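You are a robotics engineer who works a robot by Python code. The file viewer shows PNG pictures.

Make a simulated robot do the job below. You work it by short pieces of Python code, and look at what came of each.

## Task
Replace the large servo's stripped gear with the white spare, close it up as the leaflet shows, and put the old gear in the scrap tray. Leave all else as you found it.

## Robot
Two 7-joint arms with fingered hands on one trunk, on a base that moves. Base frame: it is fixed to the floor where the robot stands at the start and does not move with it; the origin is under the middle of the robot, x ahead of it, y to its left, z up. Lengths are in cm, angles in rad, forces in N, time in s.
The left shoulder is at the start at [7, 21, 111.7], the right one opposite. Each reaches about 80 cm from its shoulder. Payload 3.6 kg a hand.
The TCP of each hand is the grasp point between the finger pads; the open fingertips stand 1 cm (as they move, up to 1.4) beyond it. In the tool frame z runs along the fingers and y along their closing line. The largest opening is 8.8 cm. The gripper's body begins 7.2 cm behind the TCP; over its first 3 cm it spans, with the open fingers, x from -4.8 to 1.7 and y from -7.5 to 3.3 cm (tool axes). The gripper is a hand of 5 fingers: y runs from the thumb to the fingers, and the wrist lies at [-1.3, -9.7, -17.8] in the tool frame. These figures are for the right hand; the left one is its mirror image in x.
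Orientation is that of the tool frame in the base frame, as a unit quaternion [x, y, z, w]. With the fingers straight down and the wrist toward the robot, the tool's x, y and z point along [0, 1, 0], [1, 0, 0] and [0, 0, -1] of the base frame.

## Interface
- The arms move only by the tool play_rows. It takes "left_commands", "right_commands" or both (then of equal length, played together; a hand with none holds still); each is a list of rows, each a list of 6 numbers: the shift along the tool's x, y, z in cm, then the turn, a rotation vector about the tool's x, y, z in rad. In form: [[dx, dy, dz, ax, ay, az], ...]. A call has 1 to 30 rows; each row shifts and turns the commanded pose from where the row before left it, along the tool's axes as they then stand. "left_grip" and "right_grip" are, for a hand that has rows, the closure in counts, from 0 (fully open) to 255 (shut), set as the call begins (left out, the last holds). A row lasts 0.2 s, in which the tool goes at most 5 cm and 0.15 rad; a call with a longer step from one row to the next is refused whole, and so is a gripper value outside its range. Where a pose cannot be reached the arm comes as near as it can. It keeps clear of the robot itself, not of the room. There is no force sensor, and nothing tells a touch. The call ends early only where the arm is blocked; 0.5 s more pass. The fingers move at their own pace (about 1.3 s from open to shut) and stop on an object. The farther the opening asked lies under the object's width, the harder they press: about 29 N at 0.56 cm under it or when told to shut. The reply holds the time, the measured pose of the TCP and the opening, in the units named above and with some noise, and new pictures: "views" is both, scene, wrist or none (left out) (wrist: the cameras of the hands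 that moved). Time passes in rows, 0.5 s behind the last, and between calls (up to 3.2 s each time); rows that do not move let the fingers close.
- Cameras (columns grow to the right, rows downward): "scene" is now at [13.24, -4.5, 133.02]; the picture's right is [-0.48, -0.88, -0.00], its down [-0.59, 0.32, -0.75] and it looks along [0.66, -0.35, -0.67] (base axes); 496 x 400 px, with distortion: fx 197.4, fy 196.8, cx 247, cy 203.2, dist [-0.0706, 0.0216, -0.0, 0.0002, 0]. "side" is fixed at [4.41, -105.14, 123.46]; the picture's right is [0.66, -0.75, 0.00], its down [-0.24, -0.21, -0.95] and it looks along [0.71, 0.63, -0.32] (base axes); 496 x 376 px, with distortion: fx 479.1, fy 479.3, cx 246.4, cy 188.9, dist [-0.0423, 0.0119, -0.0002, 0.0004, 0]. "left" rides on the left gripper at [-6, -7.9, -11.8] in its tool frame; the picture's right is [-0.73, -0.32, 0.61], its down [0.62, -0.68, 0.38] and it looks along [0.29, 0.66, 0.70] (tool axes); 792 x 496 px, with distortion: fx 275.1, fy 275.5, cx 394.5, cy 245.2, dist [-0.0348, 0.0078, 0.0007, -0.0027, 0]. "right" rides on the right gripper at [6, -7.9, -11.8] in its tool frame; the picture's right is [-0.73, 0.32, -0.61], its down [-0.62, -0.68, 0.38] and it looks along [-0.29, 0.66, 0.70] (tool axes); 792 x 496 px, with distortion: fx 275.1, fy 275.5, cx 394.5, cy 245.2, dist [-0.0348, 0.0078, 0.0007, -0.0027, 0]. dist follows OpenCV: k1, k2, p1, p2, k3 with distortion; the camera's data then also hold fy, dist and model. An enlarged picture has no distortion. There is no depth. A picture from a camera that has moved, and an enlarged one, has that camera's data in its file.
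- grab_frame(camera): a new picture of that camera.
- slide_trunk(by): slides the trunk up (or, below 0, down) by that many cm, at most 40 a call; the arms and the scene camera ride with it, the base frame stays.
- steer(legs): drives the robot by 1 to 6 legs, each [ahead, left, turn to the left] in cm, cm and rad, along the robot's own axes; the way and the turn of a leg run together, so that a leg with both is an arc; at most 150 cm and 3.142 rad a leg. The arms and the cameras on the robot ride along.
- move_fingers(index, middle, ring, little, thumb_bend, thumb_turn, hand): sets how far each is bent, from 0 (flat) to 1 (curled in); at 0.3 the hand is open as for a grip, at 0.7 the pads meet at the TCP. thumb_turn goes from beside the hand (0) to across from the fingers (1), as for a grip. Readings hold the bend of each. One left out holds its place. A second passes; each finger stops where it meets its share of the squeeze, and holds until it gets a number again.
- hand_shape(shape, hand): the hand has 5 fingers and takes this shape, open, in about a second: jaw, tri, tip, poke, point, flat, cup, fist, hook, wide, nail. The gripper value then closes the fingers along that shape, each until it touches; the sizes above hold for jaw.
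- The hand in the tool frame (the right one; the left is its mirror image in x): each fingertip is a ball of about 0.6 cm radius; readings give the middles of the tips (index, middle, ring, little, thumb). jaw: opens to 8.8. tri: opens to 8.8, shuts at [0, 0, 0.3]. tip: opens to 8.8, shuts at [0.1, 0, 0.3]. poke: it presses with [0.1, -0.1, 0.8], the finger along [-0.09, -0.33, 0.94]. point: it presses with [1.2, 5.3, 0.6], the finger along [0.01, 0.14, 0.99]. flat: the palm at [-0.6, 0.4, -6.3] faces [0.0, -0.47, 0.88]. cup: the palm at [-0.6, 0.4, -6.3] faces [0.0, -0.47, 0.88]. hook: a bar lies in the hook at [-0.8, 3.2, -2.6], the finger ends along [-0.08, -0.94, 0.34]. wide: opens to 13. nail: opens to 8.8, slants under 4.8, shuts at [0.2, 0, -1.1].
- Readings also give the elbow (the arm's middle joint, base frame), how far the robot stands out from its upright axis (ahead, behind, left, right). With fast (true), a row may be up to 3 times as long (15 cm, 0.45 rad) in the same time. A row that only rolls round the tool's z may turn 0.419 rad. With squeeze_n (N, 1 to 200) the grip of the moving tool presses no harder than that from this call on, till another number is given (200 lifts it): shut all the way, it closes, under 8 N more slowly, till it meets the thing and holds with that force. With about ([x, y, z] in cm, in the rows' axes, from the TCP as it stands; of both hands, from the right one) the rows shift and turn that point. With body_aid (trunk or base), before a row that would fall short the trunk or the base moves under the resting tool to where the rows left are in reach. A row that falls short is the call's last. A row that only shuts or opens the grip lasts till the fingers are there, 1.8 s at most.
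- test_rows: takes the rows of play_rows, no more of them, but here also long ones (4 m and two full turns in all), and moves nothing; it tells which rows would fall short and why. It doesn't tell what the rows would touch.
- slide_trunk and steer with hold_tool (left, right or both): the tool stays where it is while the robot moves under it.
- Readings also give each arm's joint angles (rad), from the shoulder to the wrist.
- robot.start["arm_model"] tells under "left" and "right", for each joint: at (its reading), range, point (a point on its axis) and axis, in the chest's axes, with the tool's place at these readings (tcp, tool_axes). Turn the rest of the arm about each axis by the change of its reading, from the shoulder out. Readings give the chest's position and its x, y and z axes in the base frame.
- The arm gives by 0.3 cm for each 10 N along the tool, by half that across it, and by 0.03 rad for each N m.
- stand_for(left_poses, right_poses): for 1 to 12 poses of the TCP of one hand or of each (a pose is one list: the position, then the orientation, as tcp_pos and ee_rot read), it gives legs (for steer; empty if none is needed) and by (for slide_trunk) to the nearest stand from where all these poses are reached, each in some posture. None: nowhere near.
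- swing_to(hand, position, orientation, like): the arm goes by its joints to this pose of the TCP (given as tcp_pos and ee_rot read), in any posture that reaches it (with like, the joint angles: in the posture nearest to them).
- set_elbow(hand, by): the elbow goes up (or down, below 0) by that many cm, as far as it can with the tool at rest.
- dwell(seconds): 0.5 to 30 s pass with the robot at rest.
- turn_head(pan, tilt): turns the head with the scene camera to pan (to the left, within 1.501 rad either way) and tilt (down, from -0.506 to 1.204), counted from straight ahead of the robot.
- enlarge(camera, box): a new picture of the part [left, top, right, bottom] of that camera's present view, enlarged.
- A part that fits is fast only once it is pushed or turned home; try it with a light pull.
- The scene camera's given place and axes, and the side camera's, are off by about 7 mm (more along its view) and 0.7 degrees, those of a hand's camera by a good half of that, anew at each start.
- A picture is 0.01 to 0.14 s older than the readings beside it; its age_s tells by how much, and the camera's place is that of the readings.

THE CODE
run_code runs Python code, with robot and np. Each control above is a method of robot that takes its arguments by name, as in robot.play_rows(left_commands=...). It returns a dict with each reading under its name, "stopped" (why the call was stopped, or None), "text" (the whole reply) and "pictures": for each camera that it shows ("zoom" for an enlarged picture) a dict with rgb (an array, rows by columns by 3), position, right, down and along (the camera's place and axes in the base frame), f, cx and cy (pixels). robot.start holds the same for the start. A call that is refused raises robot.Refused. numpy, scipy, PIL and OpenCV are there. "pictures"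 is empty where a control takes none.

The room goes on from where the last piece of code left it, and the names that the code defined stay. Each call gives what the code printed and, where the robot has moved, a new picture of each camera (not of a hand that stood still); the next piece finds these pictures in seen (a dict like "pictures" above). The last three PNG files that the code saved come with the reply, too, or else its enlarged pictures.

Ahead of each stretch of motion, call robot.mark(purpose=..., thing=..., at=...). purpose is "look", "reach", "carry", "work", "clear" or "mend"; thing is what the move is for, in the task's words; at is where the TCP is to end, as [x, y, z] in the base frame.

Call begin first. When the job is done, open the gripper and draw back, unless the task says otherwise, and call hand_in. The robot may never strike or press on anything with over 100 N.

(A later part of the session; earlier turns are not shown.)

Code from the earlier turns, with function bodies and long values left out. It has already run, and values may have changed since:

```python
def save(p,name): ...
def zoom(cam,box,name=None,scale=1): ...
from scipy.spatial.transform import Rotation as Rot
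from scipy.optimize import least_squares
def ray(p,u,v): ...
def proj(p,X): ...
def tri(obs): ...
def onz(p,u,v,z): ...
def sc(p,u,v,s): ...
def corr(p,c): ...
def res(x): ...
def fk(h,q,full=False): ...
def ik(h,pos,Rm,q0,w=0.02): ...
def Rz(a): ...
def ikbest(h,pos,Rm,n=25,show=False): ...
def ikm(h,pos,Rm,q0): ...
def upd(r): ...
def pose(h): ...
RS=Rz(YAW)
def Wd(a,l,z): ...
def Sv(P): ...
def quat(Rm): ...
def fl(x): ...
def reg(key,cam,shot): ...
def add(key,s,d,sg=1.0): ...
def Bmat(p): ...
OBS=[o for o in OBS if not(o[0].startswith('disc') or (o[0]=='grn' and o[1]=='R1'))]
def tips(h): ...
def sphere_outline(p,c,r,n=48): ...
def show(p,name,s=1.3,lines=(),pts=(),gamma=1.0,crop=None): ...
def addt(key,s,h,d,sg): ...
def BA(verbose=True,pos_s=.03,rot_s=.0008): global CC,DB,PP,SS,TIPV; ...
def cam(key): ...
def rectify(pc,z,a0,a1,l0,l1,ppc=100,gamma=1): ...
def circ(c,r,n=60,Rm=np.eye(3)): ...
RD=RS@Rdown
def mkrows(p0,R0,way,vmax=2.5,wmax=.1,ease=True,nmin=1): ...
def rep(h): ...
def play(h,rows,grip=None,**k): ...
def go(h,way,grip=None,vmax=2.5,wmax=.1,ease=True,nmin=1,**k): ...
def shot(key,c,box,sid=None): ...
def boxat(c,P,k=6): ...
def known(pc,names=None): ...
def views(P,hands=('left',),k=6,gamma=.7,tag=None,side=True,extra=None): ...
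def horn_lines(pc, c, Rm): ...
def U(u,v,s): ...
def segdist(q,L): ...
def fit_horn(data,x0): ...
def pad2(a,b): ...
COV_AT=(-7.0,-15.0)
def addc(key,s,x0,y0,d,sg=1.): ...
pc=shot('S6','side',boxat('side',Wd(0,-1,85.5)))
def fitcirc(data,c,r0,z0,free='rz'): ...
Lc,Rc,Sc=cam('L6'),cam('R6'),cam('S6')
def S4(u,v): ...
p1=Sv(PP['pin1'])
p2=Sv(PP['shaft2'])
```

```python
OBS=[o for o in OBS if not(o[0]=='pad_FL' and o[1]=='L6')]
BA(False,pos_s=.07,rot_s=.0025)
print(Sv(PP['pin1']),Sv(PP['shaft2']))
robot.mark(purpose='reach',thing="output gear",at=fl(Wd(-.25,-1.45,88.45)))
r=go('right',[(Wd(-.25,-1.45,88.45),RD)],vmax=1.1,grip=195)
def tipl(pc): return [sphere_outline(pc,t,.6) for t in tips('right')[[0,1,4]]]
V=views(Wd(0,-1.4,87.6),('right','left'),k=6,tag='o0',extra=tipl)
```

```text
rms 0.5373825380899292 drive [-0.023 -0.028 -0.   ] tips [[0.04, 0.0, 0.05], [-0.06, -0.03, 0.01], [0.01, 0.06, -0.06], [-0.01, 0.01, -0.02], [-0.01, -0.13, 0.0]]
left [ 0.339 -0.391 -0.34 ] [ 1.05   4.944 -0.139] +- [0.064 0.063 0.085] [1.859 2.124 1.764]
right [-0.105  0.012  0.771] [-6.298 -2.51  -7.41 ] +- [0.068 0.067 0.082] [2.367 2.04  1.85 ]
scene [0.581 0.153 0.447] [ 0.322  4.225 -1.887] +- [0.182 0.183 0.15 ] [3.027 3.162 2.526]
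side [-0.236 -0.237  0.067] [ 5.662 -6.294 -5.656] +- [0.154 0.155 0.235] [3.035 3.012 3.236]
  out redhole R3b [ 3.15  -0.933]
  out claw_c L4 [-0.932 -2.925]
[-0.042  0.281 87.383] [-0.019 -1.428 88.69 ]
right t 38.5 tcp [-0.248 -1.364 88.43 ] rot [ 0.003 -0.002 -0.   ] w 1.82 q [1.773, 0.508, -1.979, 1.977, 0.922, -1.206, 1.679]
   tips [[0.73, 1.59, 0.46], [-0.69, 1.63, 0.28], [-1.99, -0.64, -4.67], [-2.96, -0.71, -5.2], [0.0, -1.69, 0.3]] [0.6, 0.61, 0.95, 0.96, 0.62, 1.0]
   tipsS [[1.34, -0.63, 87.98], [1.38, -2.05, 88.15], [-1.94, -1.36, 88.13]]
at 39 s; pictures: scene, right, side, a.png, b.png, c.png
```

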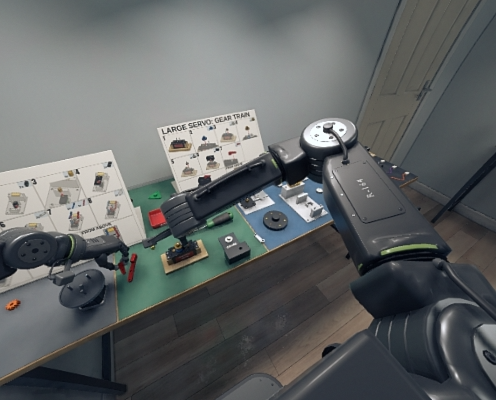

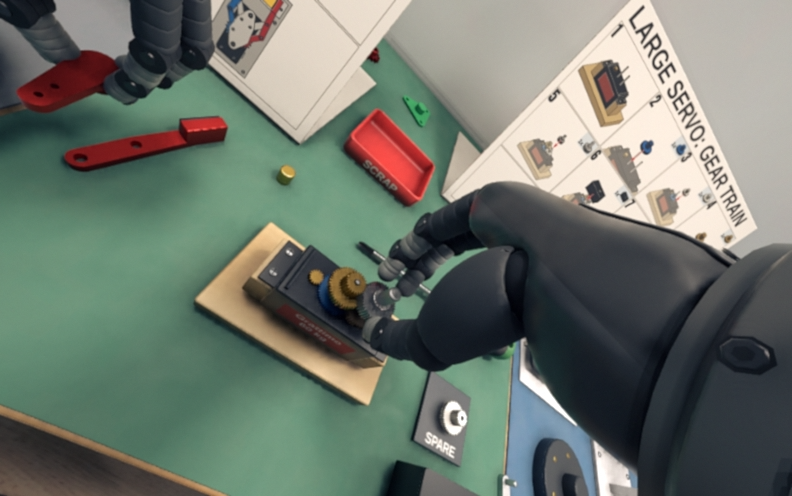

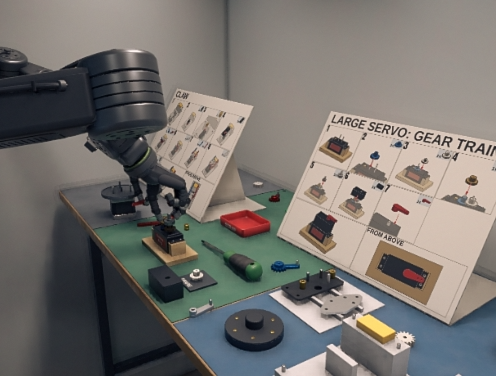

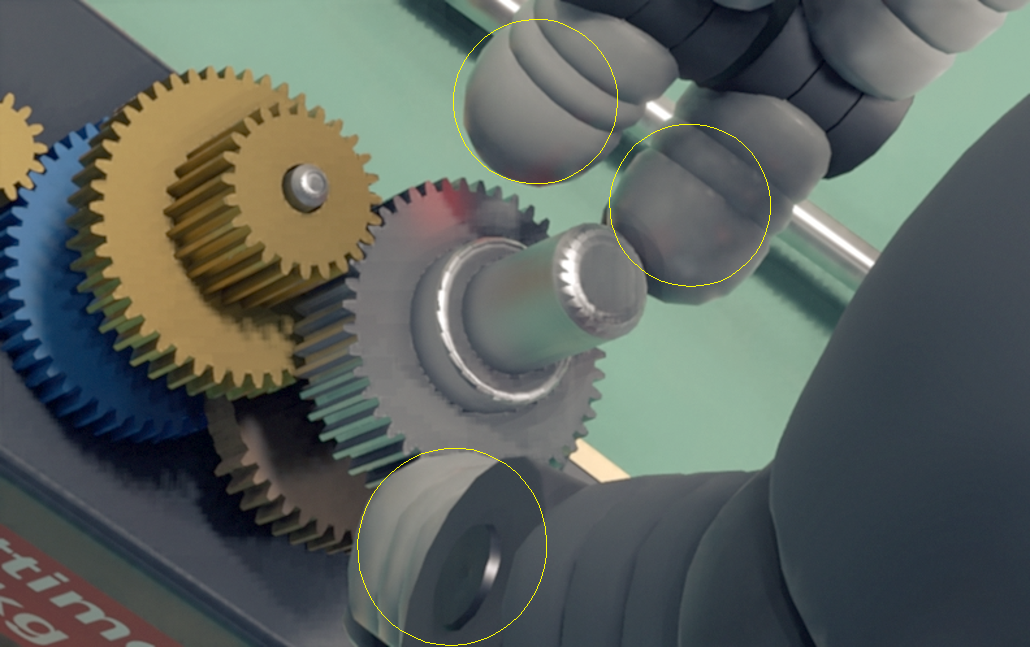

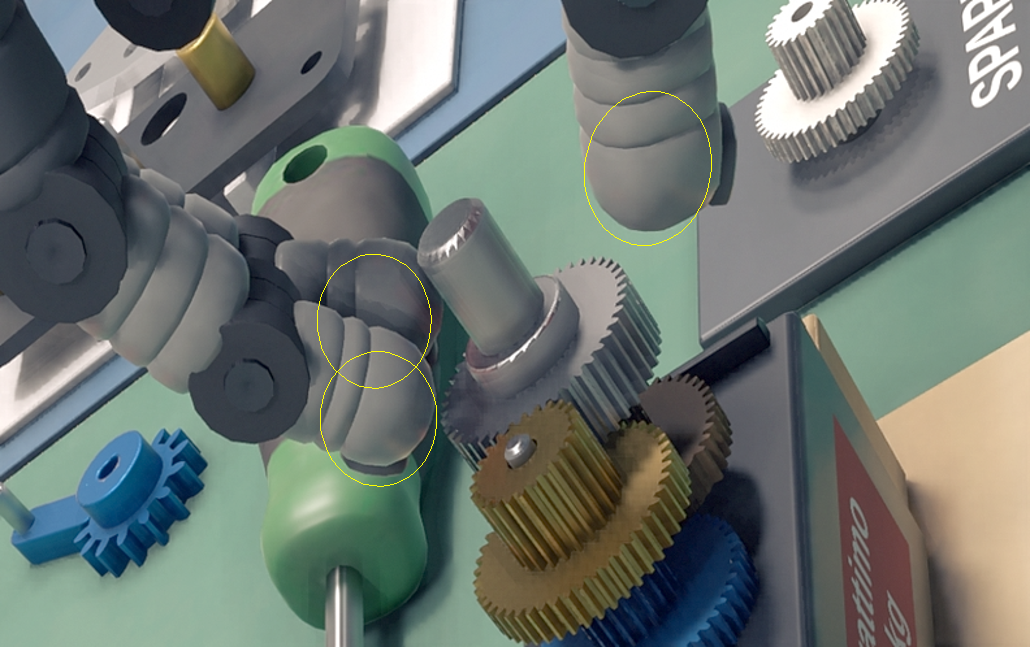

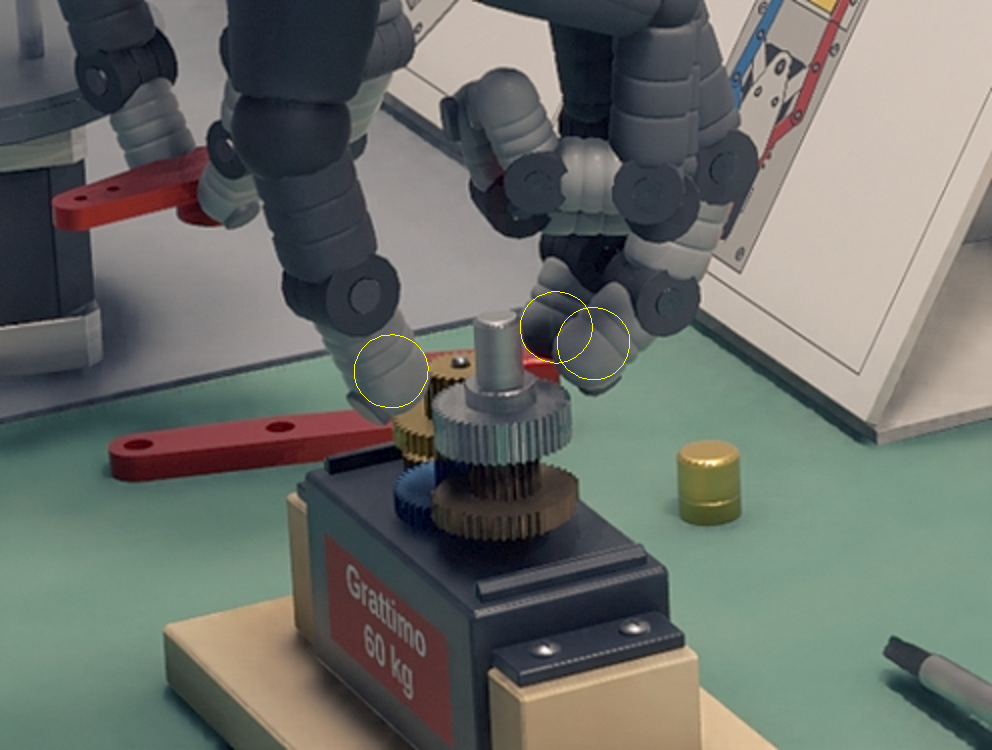

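```python
robot.mark(purpose='work',thing="output gear",at=fl(pose('right')[0]))
r=play('right',[[0]*6],grip=255,squeeze_n=5)
OUT_GRIP=pose('right')
V=views(Wd(0,-1.4,87.6),('right','left'),k=6,tag='o1')
```

```text
right t 39.8 tcp [-0.169 -1.498 88.49 ] rot [ 0.    -0.003 -0.   ] w 0.1 q [1.773, 0.508, -1.979, 1.977, 0.92, -1.206, 1.679]
   tips [[0.73, 0.94, 0.4], [-0.8, 0.58, 0.3], [-1.99, -0.55, -4.89], [-3.01, -0.71, -5.45], [-0.07, -0.48, 0.17]] [0.66, 0.7, 0.97, 0.98, 0.7, 1.0]
   tipsS [[0.77, -0.77, 88.09], [0.41, -2.3, 88.19], [-0.65, -1.57, 88.32]]
at 40 s; pictures: scene, right, side, a.png, b.png, c.png
```

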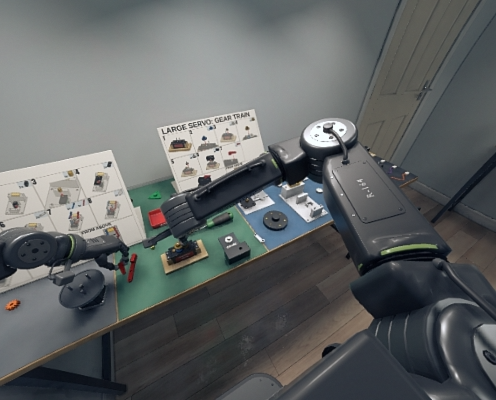

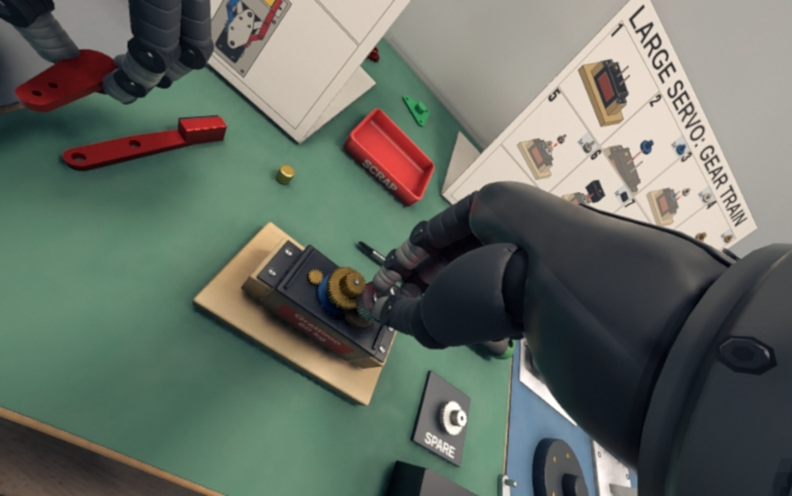

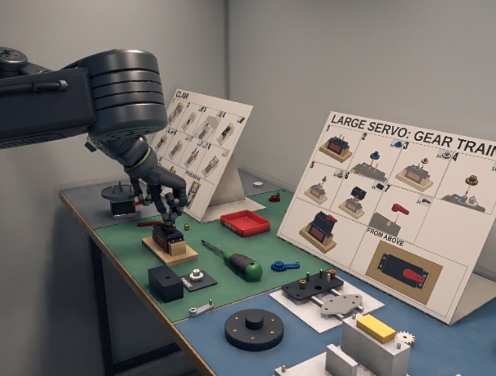

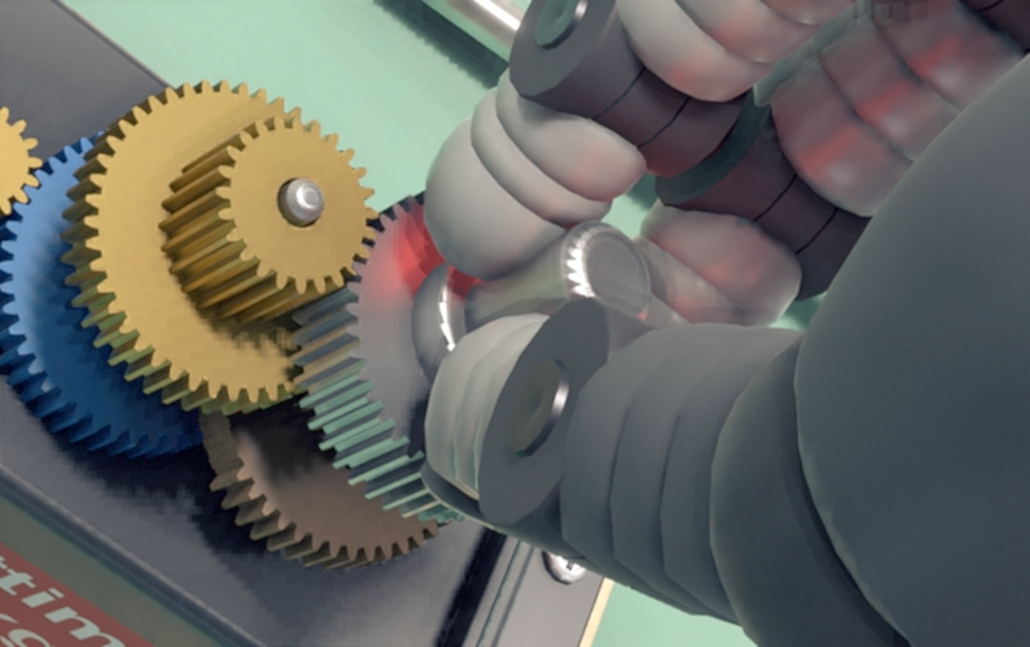

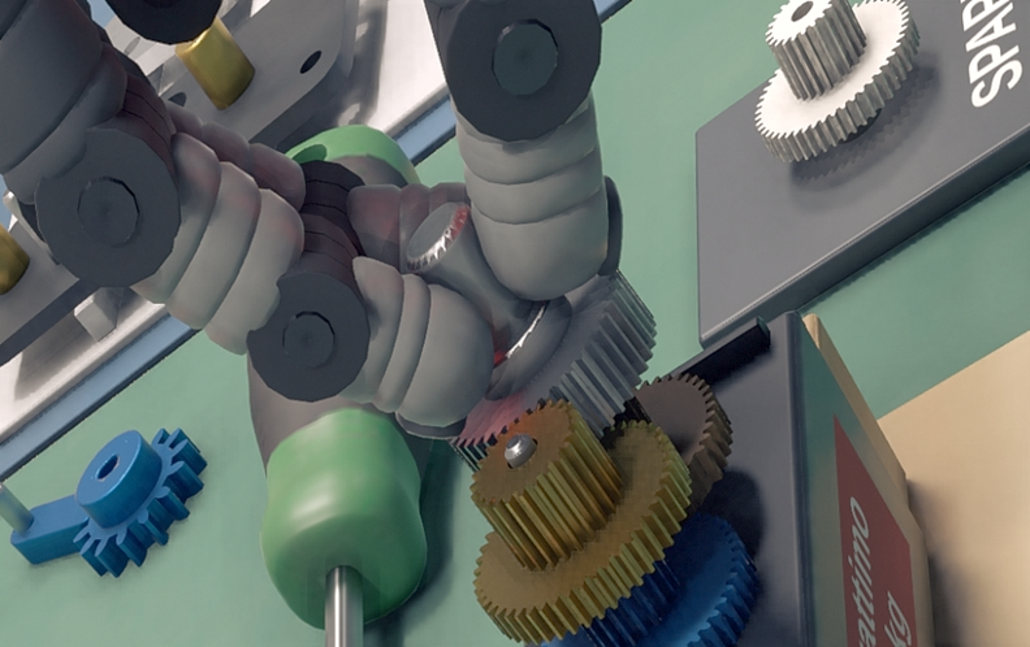

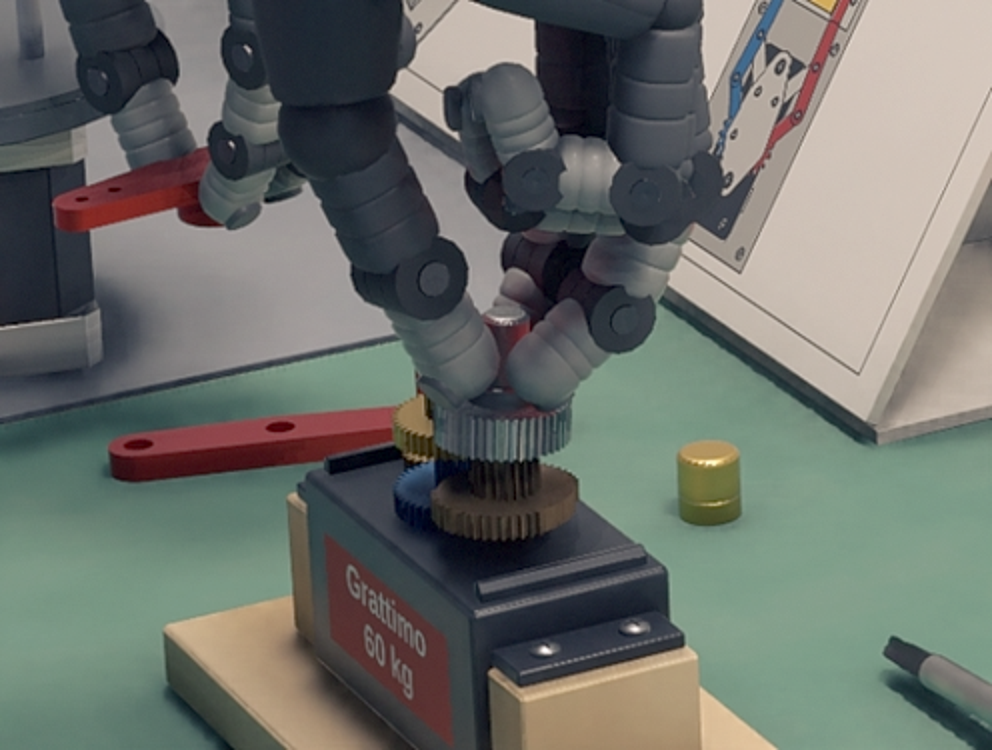

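```python
robot.mark(purpose='carry',thing="output gear",at=fl(Wd(-7,-6.5,82)))
r=play('right',[[0,0,-.15,0,0,0]]+[[0,0,-.25,0,0,0]]*3+[[0,0,-.4,0,0,0]]*2)
V=views(Wd(0,-1.4,88),('right','left'),k=6,tag='o2')
```

```text
right t 41.6 tcp [-0.196 -1.402 90.15 ] rot [ 0.003 -0.002 -0.   ] w 0.02 q [1.801, 0.517, -1.953, 1.983, 0.963, -1.22, 1.651]
   tips [[0.72, 0.76, 0.44], [-0.9, 0.41, 0.41], [-2.1, -0.37, -5.23], [-2.97, -0.55, -5.71], [-0.07, -0.49, 0.33]] [0.67, 0.7, 0.99, 1.0, 0.7, 1.0]
   tipsS [[0.57, -0.68, 89.71], [0.22, -2.3, 89.74], [-0.68, -1.47, 89.82]]
at 42 s; pictures: scene, right, side, a.png, b.png, c.png
```

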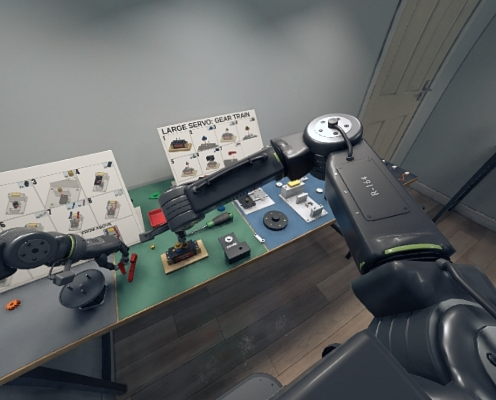

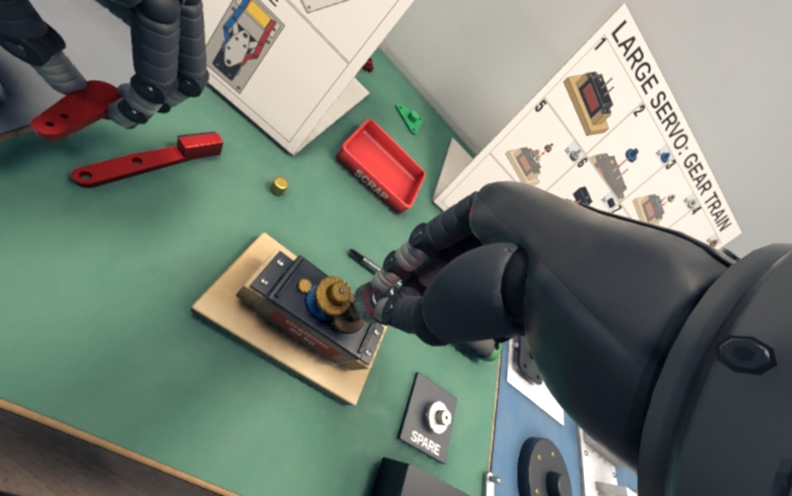

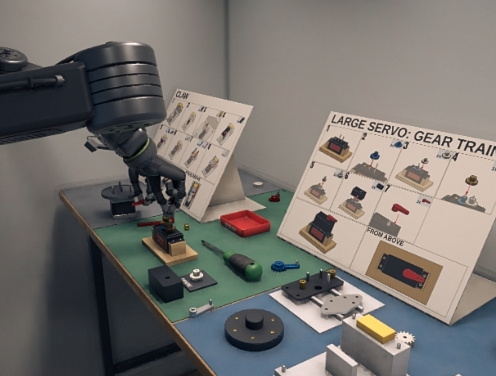

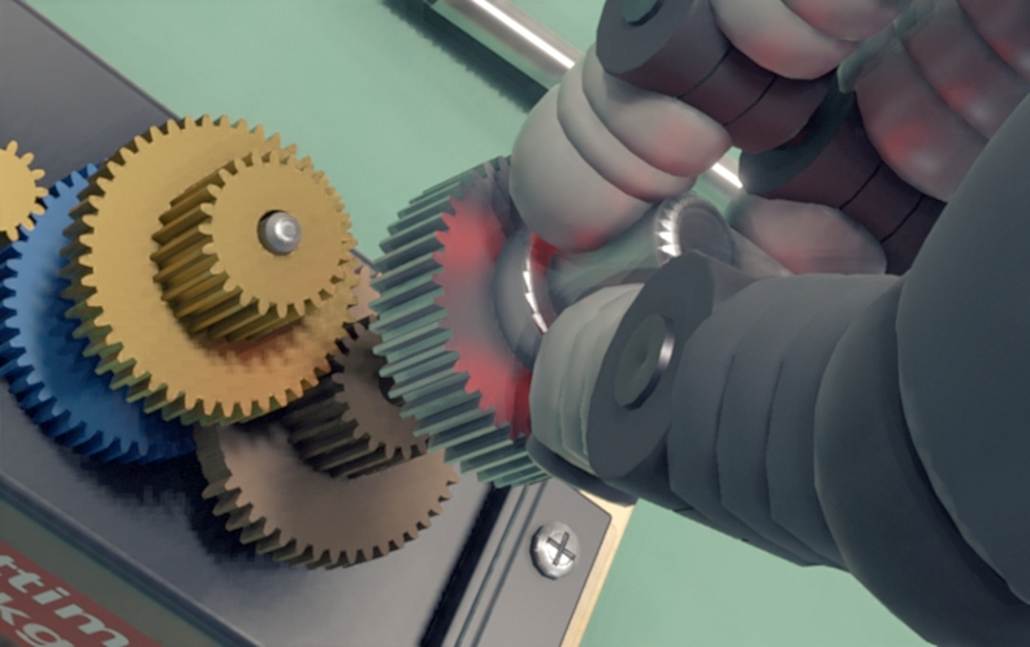

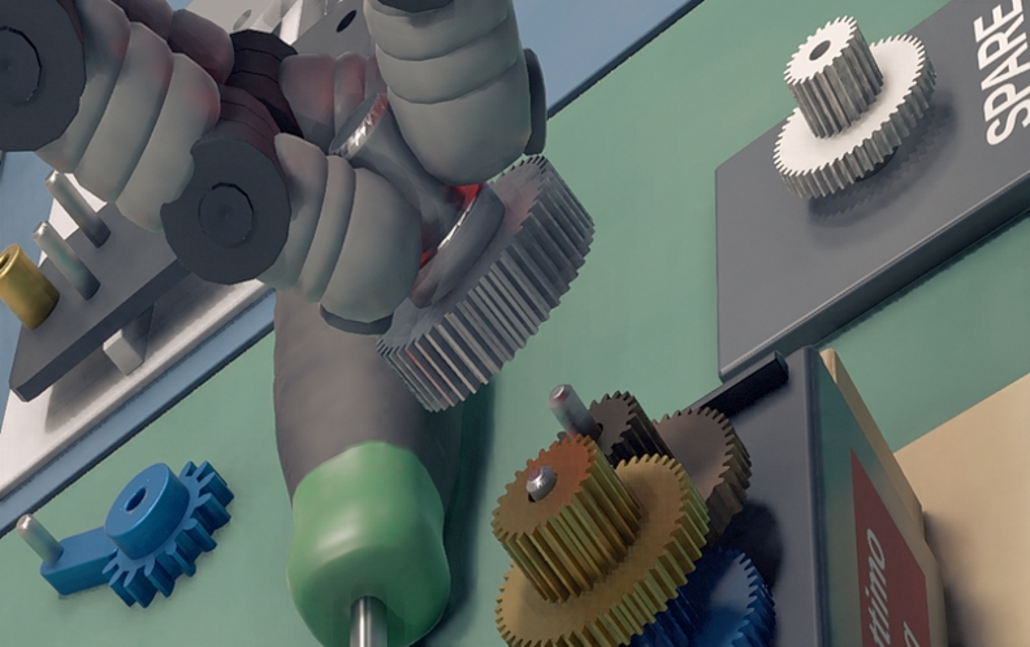

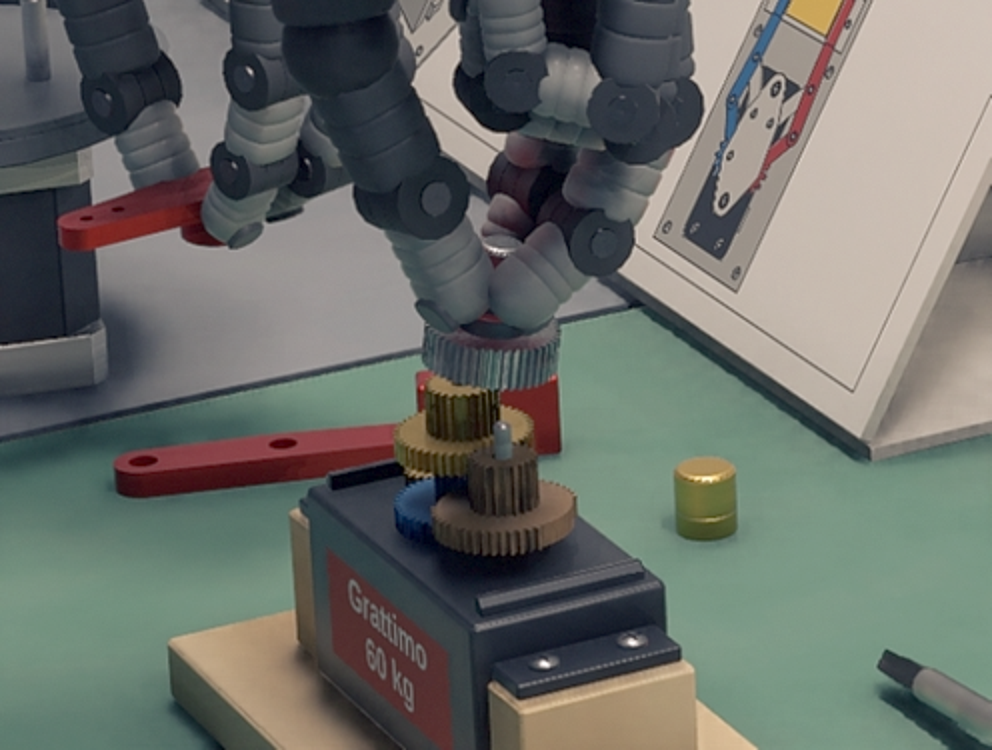

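```python
GM={'out':{'wb':(1.15,0),'wt':(1.15,.67),'ct':(.6,.95),'top':(.33,2.15)},
    'brass':{'wb':(1.2,0),'wt':(1.2,.4),'pb':(.65,.4),'top':(.65,1.23)},
    'white':{'hb':(.5,0),'wb':(1.25,.55),'wt':(1.25,.95),'pb':(.6,.95),'top':(.6,1.83)}}
def gR(x): return RS@Rot.from_rotvec([x[3],x[4],0]).as_matrix()
def gear_lines(pc,g,x,n=90):
    return {k:proj(pc,Wd(*x[:3])+circ([0,0,z],r,n)@gR(x).T) for k,(r,z) in GM[g].items()}
def fit_gear(g,data,x0,tilt_s=.5,draw=True):
    def f(x):
        out=[]
        for pc,s,d in data:
            L=gear_lines(pc,g,x,150);w=1 if s>1.5 else .5
            for k,q in d.items():
                if k=='c': out+=list(2*w*(proj(pc,Wd(*x[:3])+gR(x)@[0,0,GM[g]['top'][1]])-U(*q,s)))
                else: out+=[w*segdist(np.array(U(*p,s)),L[k]) for p in q]
        return np.r_[out,x[3:5]/tilt_s]
    s=least_squares(f,x0,loss='soft_l1');x=s.x
    sd=np.sqrt(np.diag(np.linalg.inv(s.jac.T@s.jac)))
    print(g,'bottom',x[:3],'tilt about a,l',x[3:],'rms',round(np.sqrt(np.mean(s.fun**2)),2),'sd',sd)
    if draw:
        for (pc,s_,d),n in zip(data,'abc'): show(pc,n+'.png',s_,gamma=.7,lines=gear_lines(pc,g,x).values(),pts=known(pc))
    return x
x=fit_gear('out',[(V['right'],1.3,{'wb':[(370,310),(385,240),(385,380),(430,447),(500,487)],'wt':[(438,280),(453,360),(445,220),(512,435)],'c':(695,237)}),
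 (V['left'],1.3,{'wb':[(435,412),(490,380),(545,320),(592,240)],'wt':[(378,345),(420,338),(490,268),(540,158)],'c':(358,127)}),
 (V['side'],2,{'wb':[(424,362),(490,387),(555,378)],'wt':[(425,325),(490,348),(561,335)]})],[0,-1.4,88.2,0,0])
print('pin2',Sv(tri([(V['left'],)+U(561,392,1.3),(V['side'],)+U(503,425,2)])[0]))
```

```text
out bottom [-0.221 -1.157 88.247] tilt about a,l [0.123 0.137] rms 2.55 sd [0.04  0.039 0.014 0.022 0.023]
pin2 [-0.046 -1.49  87.122]
at 42 s; pictures: a.png, b.png, c.png
```

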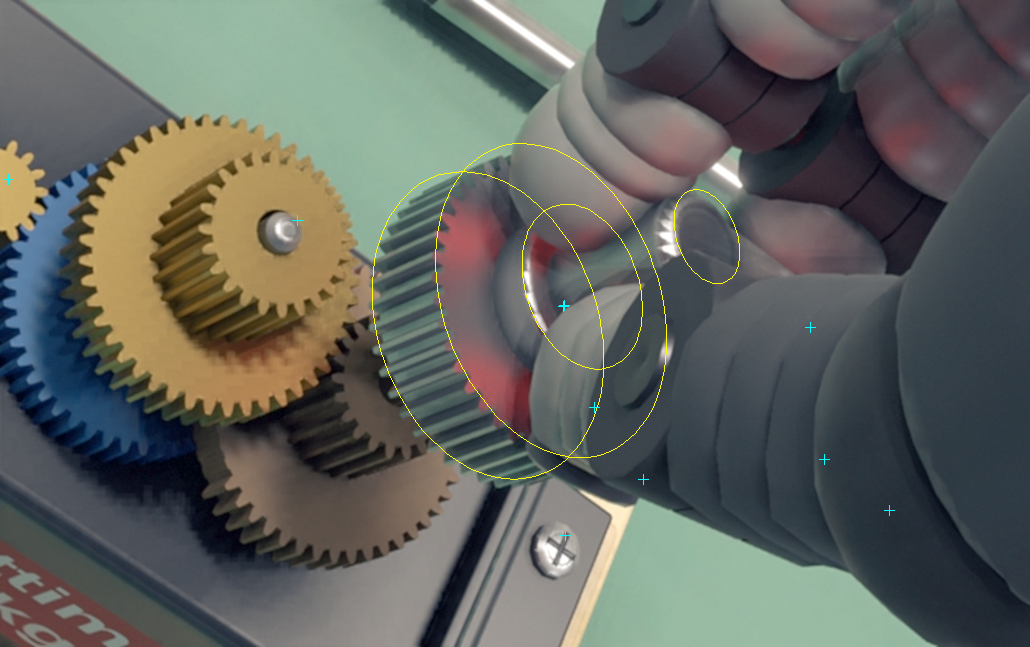

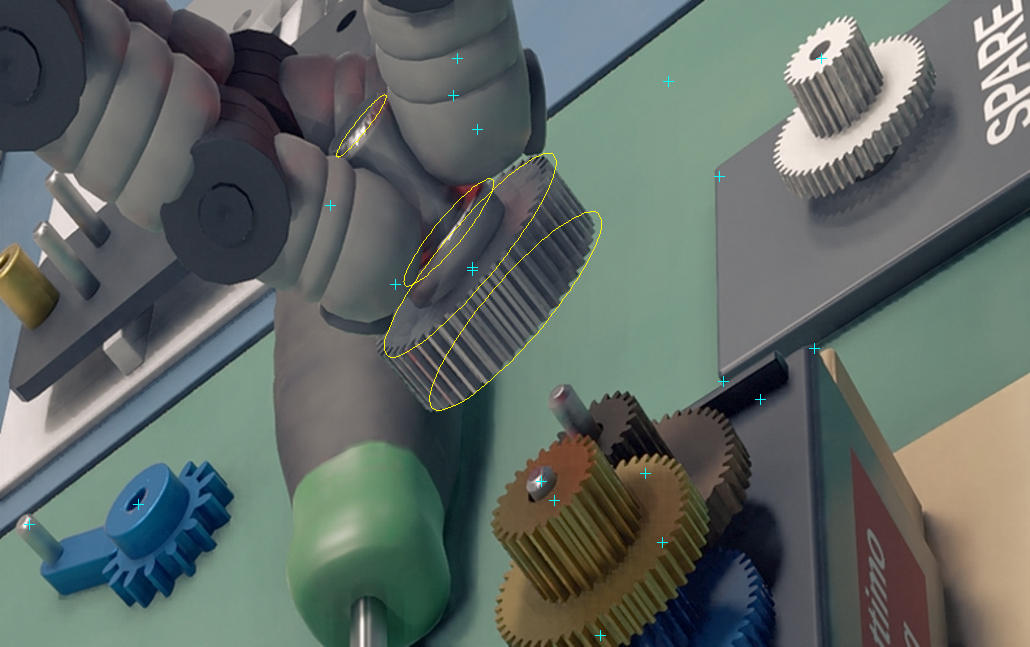

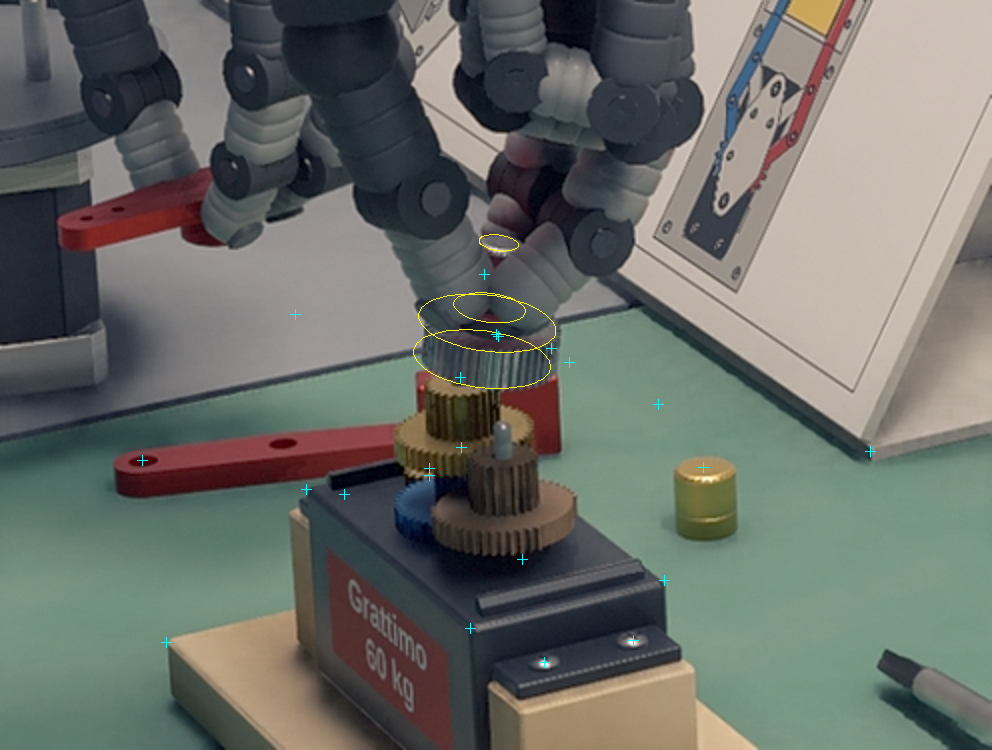

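```python
OUT_AT=(-7.0,-6.5)
robot.mark(purpose='carry',thing="output gear",at=fl(Wd(*OUT_AT,82)))
r=go('right',[(Wd(-3,-2.6,90.5),RD),(Wd(-6.3,-5.7,87),RD),(Wd(*OUT_AT,84),RD),(Wd(*OUT_AT,82.15),RD)],vmax=1.8)
V=views(Wd(*OUT_AT,81),('right','left'),k=6,tag='o3')
```

```text
right t 44.0 tcp [-7.269 -6.611 82.34 ] rot [-0.001  0.006  0.001] w 0.02 q [1.705, 0.656, -2.157, 2.229, 0.644, -1.222, 1.878]
   tips [[0.72, 0.76, 0.44], [-0.9, 0.41, 0.41], [-2.1, -0.37, -5.23], [-2.97, -0.55, -5.71], [-0.07, -0.49, 0.33]] [0.67, 0.7, 0.99, 1.0, 0.7, 1.0]
   tipsS [[-6.51, -5.89, 81.9], [-6.86, -7.51, 81.93], [-7.76, -6.68, 82.01]]
at 44 s; pictures: scene, right, side, a.png, b.png, c.png
```

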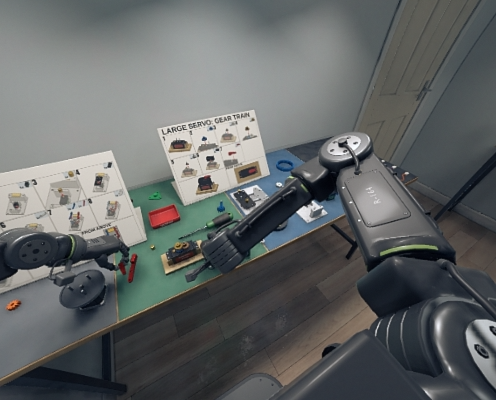

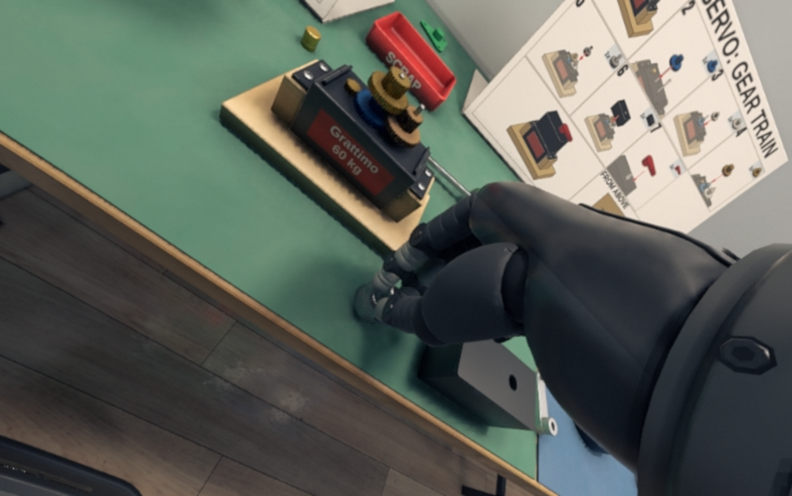

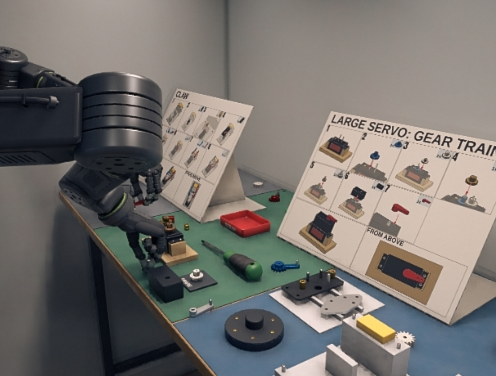

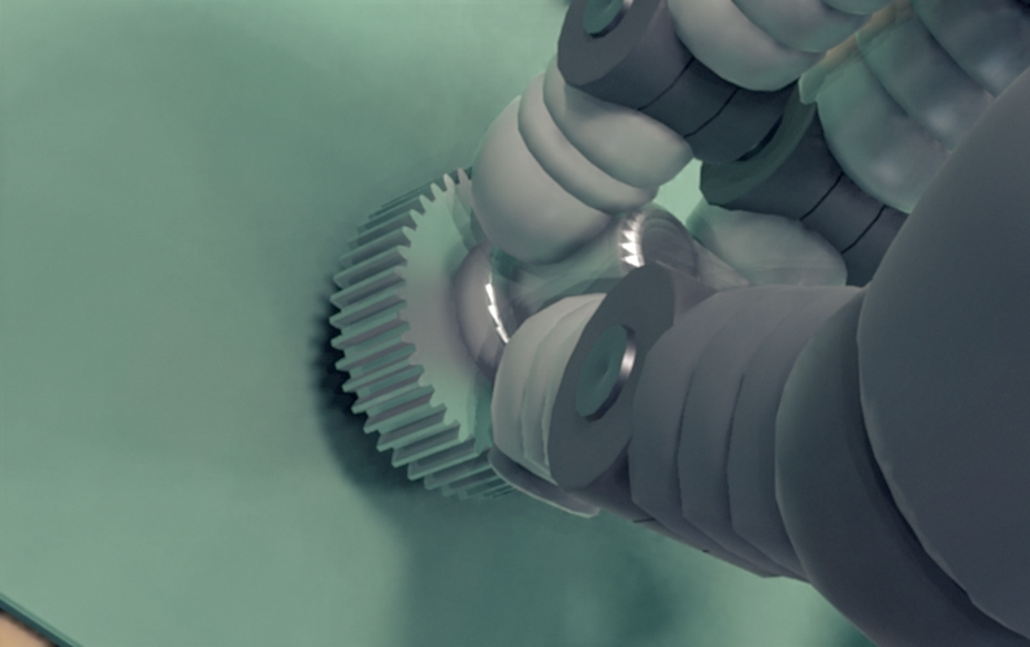

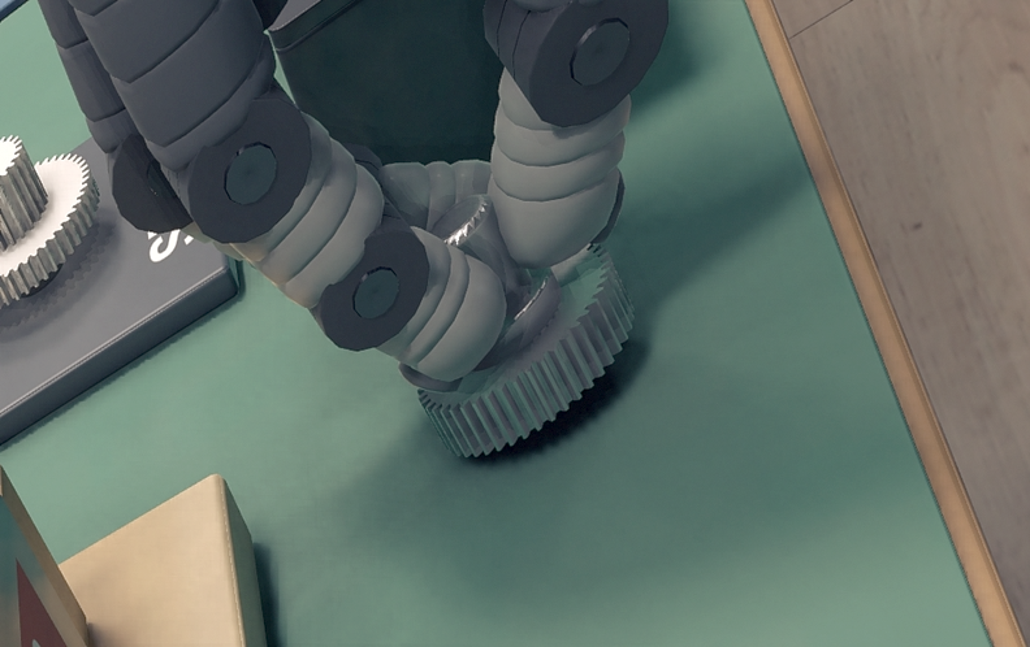

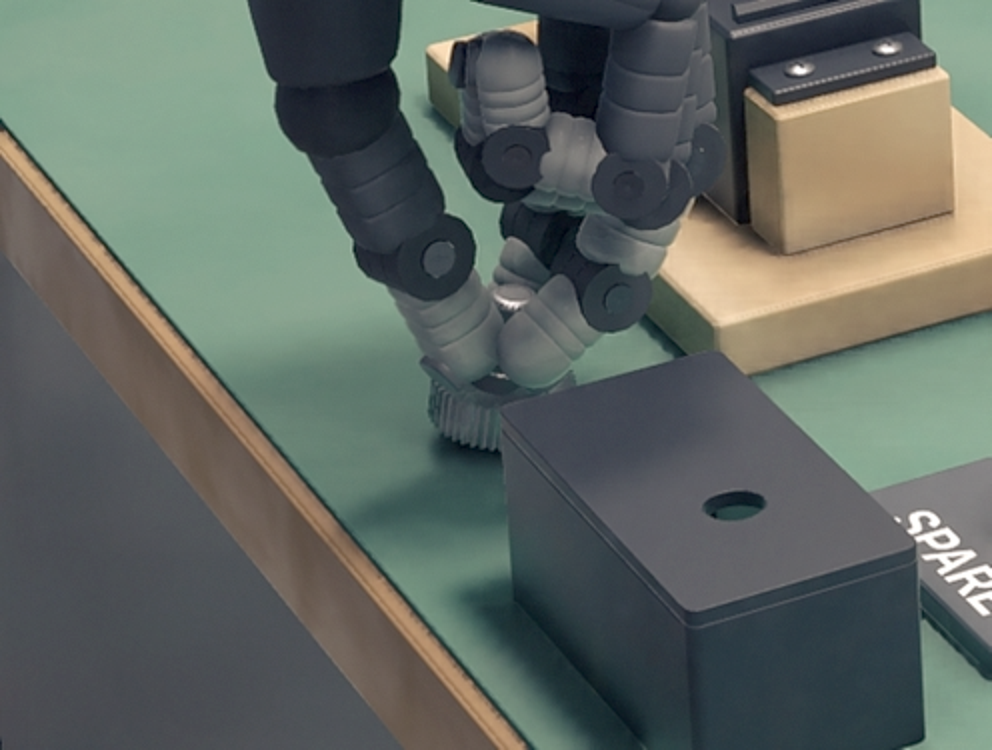

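```python
CMD={h:pose(h) for h in('left','right')};RES={'left':[np.zeros(6)],'right':[np.zeros(6)]}
def integ(h,rows):
    p,R=CMD[h]
    for w in rows: p=p+R@np.array(w[:3]);R=R@Rot.from_rotvec(w[3:]).as_matrix()
    CMD[h]=(p,R)
def play(h,rows,grip=None,**k):
    a={h+'_commands':rows}
    if grip is not None: a[h+'_grip']=int(grip)
    r=upd(robot.play_rows(**a,**k));integ(h,rows);rep(h)
    p,R=pose(h);e=np.r_[(p-CMD[h][0])@RS,Rot.from_matrix(RS.T@R@CMD[h][1].T@RS).as_rotvec()];RES[h].append(e);print('   meas-cmd',e,'mean',np.mean(RES[h][-8:],0))
    return r
def est(h):
    m=np.mean(RES[h][-8:],0);return CMD[h][0]+RS@m[:3],RS@Rot.from_rotvec(m[3:]).as_matrix()@RS.T@CMD[h][1]
def go(h,way,grip=None,vmax=2.5,wmax=.1,ease=True,nmin=1,**k):
    return play(h,mkrows(*est(h),way,vmax,wmax,ease,nmin),grip,**k)
r=play('right',[[0,0,.2,0,0,0],[0,0,.15,0,0,0]])
robot.mark(purpose='clear',thing="output gear",at=fl(Wd(*OUT_AT,85)))
r=play('right',[[0]*6],grip=180)
pc=shot('R7','right',boxat('right',Wd(0,-.5,85),4));show(pc,'a.png',gamma=.7,pts=known(pc))
robot.mark(purpose='reach',thing="brass gear",at=fl(Wd(-.15,.28,90)))
r=go('right',[(Wd(-7.1,-6.5,85),RD),(Wd(-5,-4.5,89.3),RD),(Wd(-.15,.28,90),RD)],vmax=2.2)
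pc=shot('R8','right',boxat('right',Wd(0,-.3,86),5));show(pc,'b.png',gamma=.7,pts=known(pc))
pc=shot('L8','left',boxat('left',Wd(0,-.3,86),5));show(pc,'c.png',gamma=.7,pts=known(pc))
```

```text
right t 44.8 tcp [-7.123 -6.54  81.95 ] rot [0.001 0.004 0.004] w 0.02 q [1.71, 0.646, -2.175, 2.222, 0.635, -1.211, 1.892]
   tips [[0.72, 0.76, 0.44], [-0.87, 0.4, 0.28], [-2.12, -0.49, -5.18], [-2.97, -0.55, -5.71], [-0.03, -0.52, 0.31]] [0.67, 0.71, 0.99, 1.0, 0.7, 1.0]
   tipsS [[-6.37, -5.82, 81.51], [-6.72, -7.41, 81.67], [-7.64, -6.57, 81.64]]
   meas-cmd [ 0.148  0.072 -0.04   0.002 -0.001  0.003] mean [ 0.074  0.036 -0.02   0.001 -0.001  0.001]
right t 46.4 tcp [-7.212 -6.554 81.78 ] rot [0.    0.007 0.004] w 2.63 q [1.707, 0.648, -2.176, 2.222, 0.634, -1.211, 1.894]
   tips [[0.74, 1.88, 0.41], [-0.75, 1.91, 0.36], [-2.06, -0.53, -4.68], [-3.08, -0.65, -5.31], [0.01, -1.94, 0.13]] [0.58, 0.58, 0.96, 0.97, 0.57, 1.0]
   tipsS [[-5.34, -5.81, 81.36], [-5.3, -7.3, 81.41], [-9.15, -6.55, 81.66]]
   meas-cmd [ 0.059  0.057 -0.21   0.001  0.002  0.003] mean [ 0.069  0.043 -0.083  0.001  0.     0.002]
right t 48.7 tcp [ 0.011  0.376 89.87 ] rot [-0.004  0.001  0.001] w 2.62 q [1.848, 0.435, -2.007, 1.941, 1.004, -1.189, 1.695]
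   tips [[0.74, 1.88, 0.41], [-0.75, 1.91, 0.36], [-2.17, -0.62, -4.54], [-3.04, -0.76, -5.21], [0.01, -1.94, 0.13]] [0.58, 0.58, 0.95, 0.96, 0.57, 1.0]
   tipsS [[1.89, 1.12, 89.46], [1.92, -0.37, 89.51], [-1.93, 0.38, 89.74]]
   meas-cmd [ 0.218  0.144 -0.208 -0.003  0.001  0.003] mean [ 0.106  0.068 -0.114 -0.     0.     0.002]
at 49 s; pictures: scene, right, side, a.png, b.png, c.png
```

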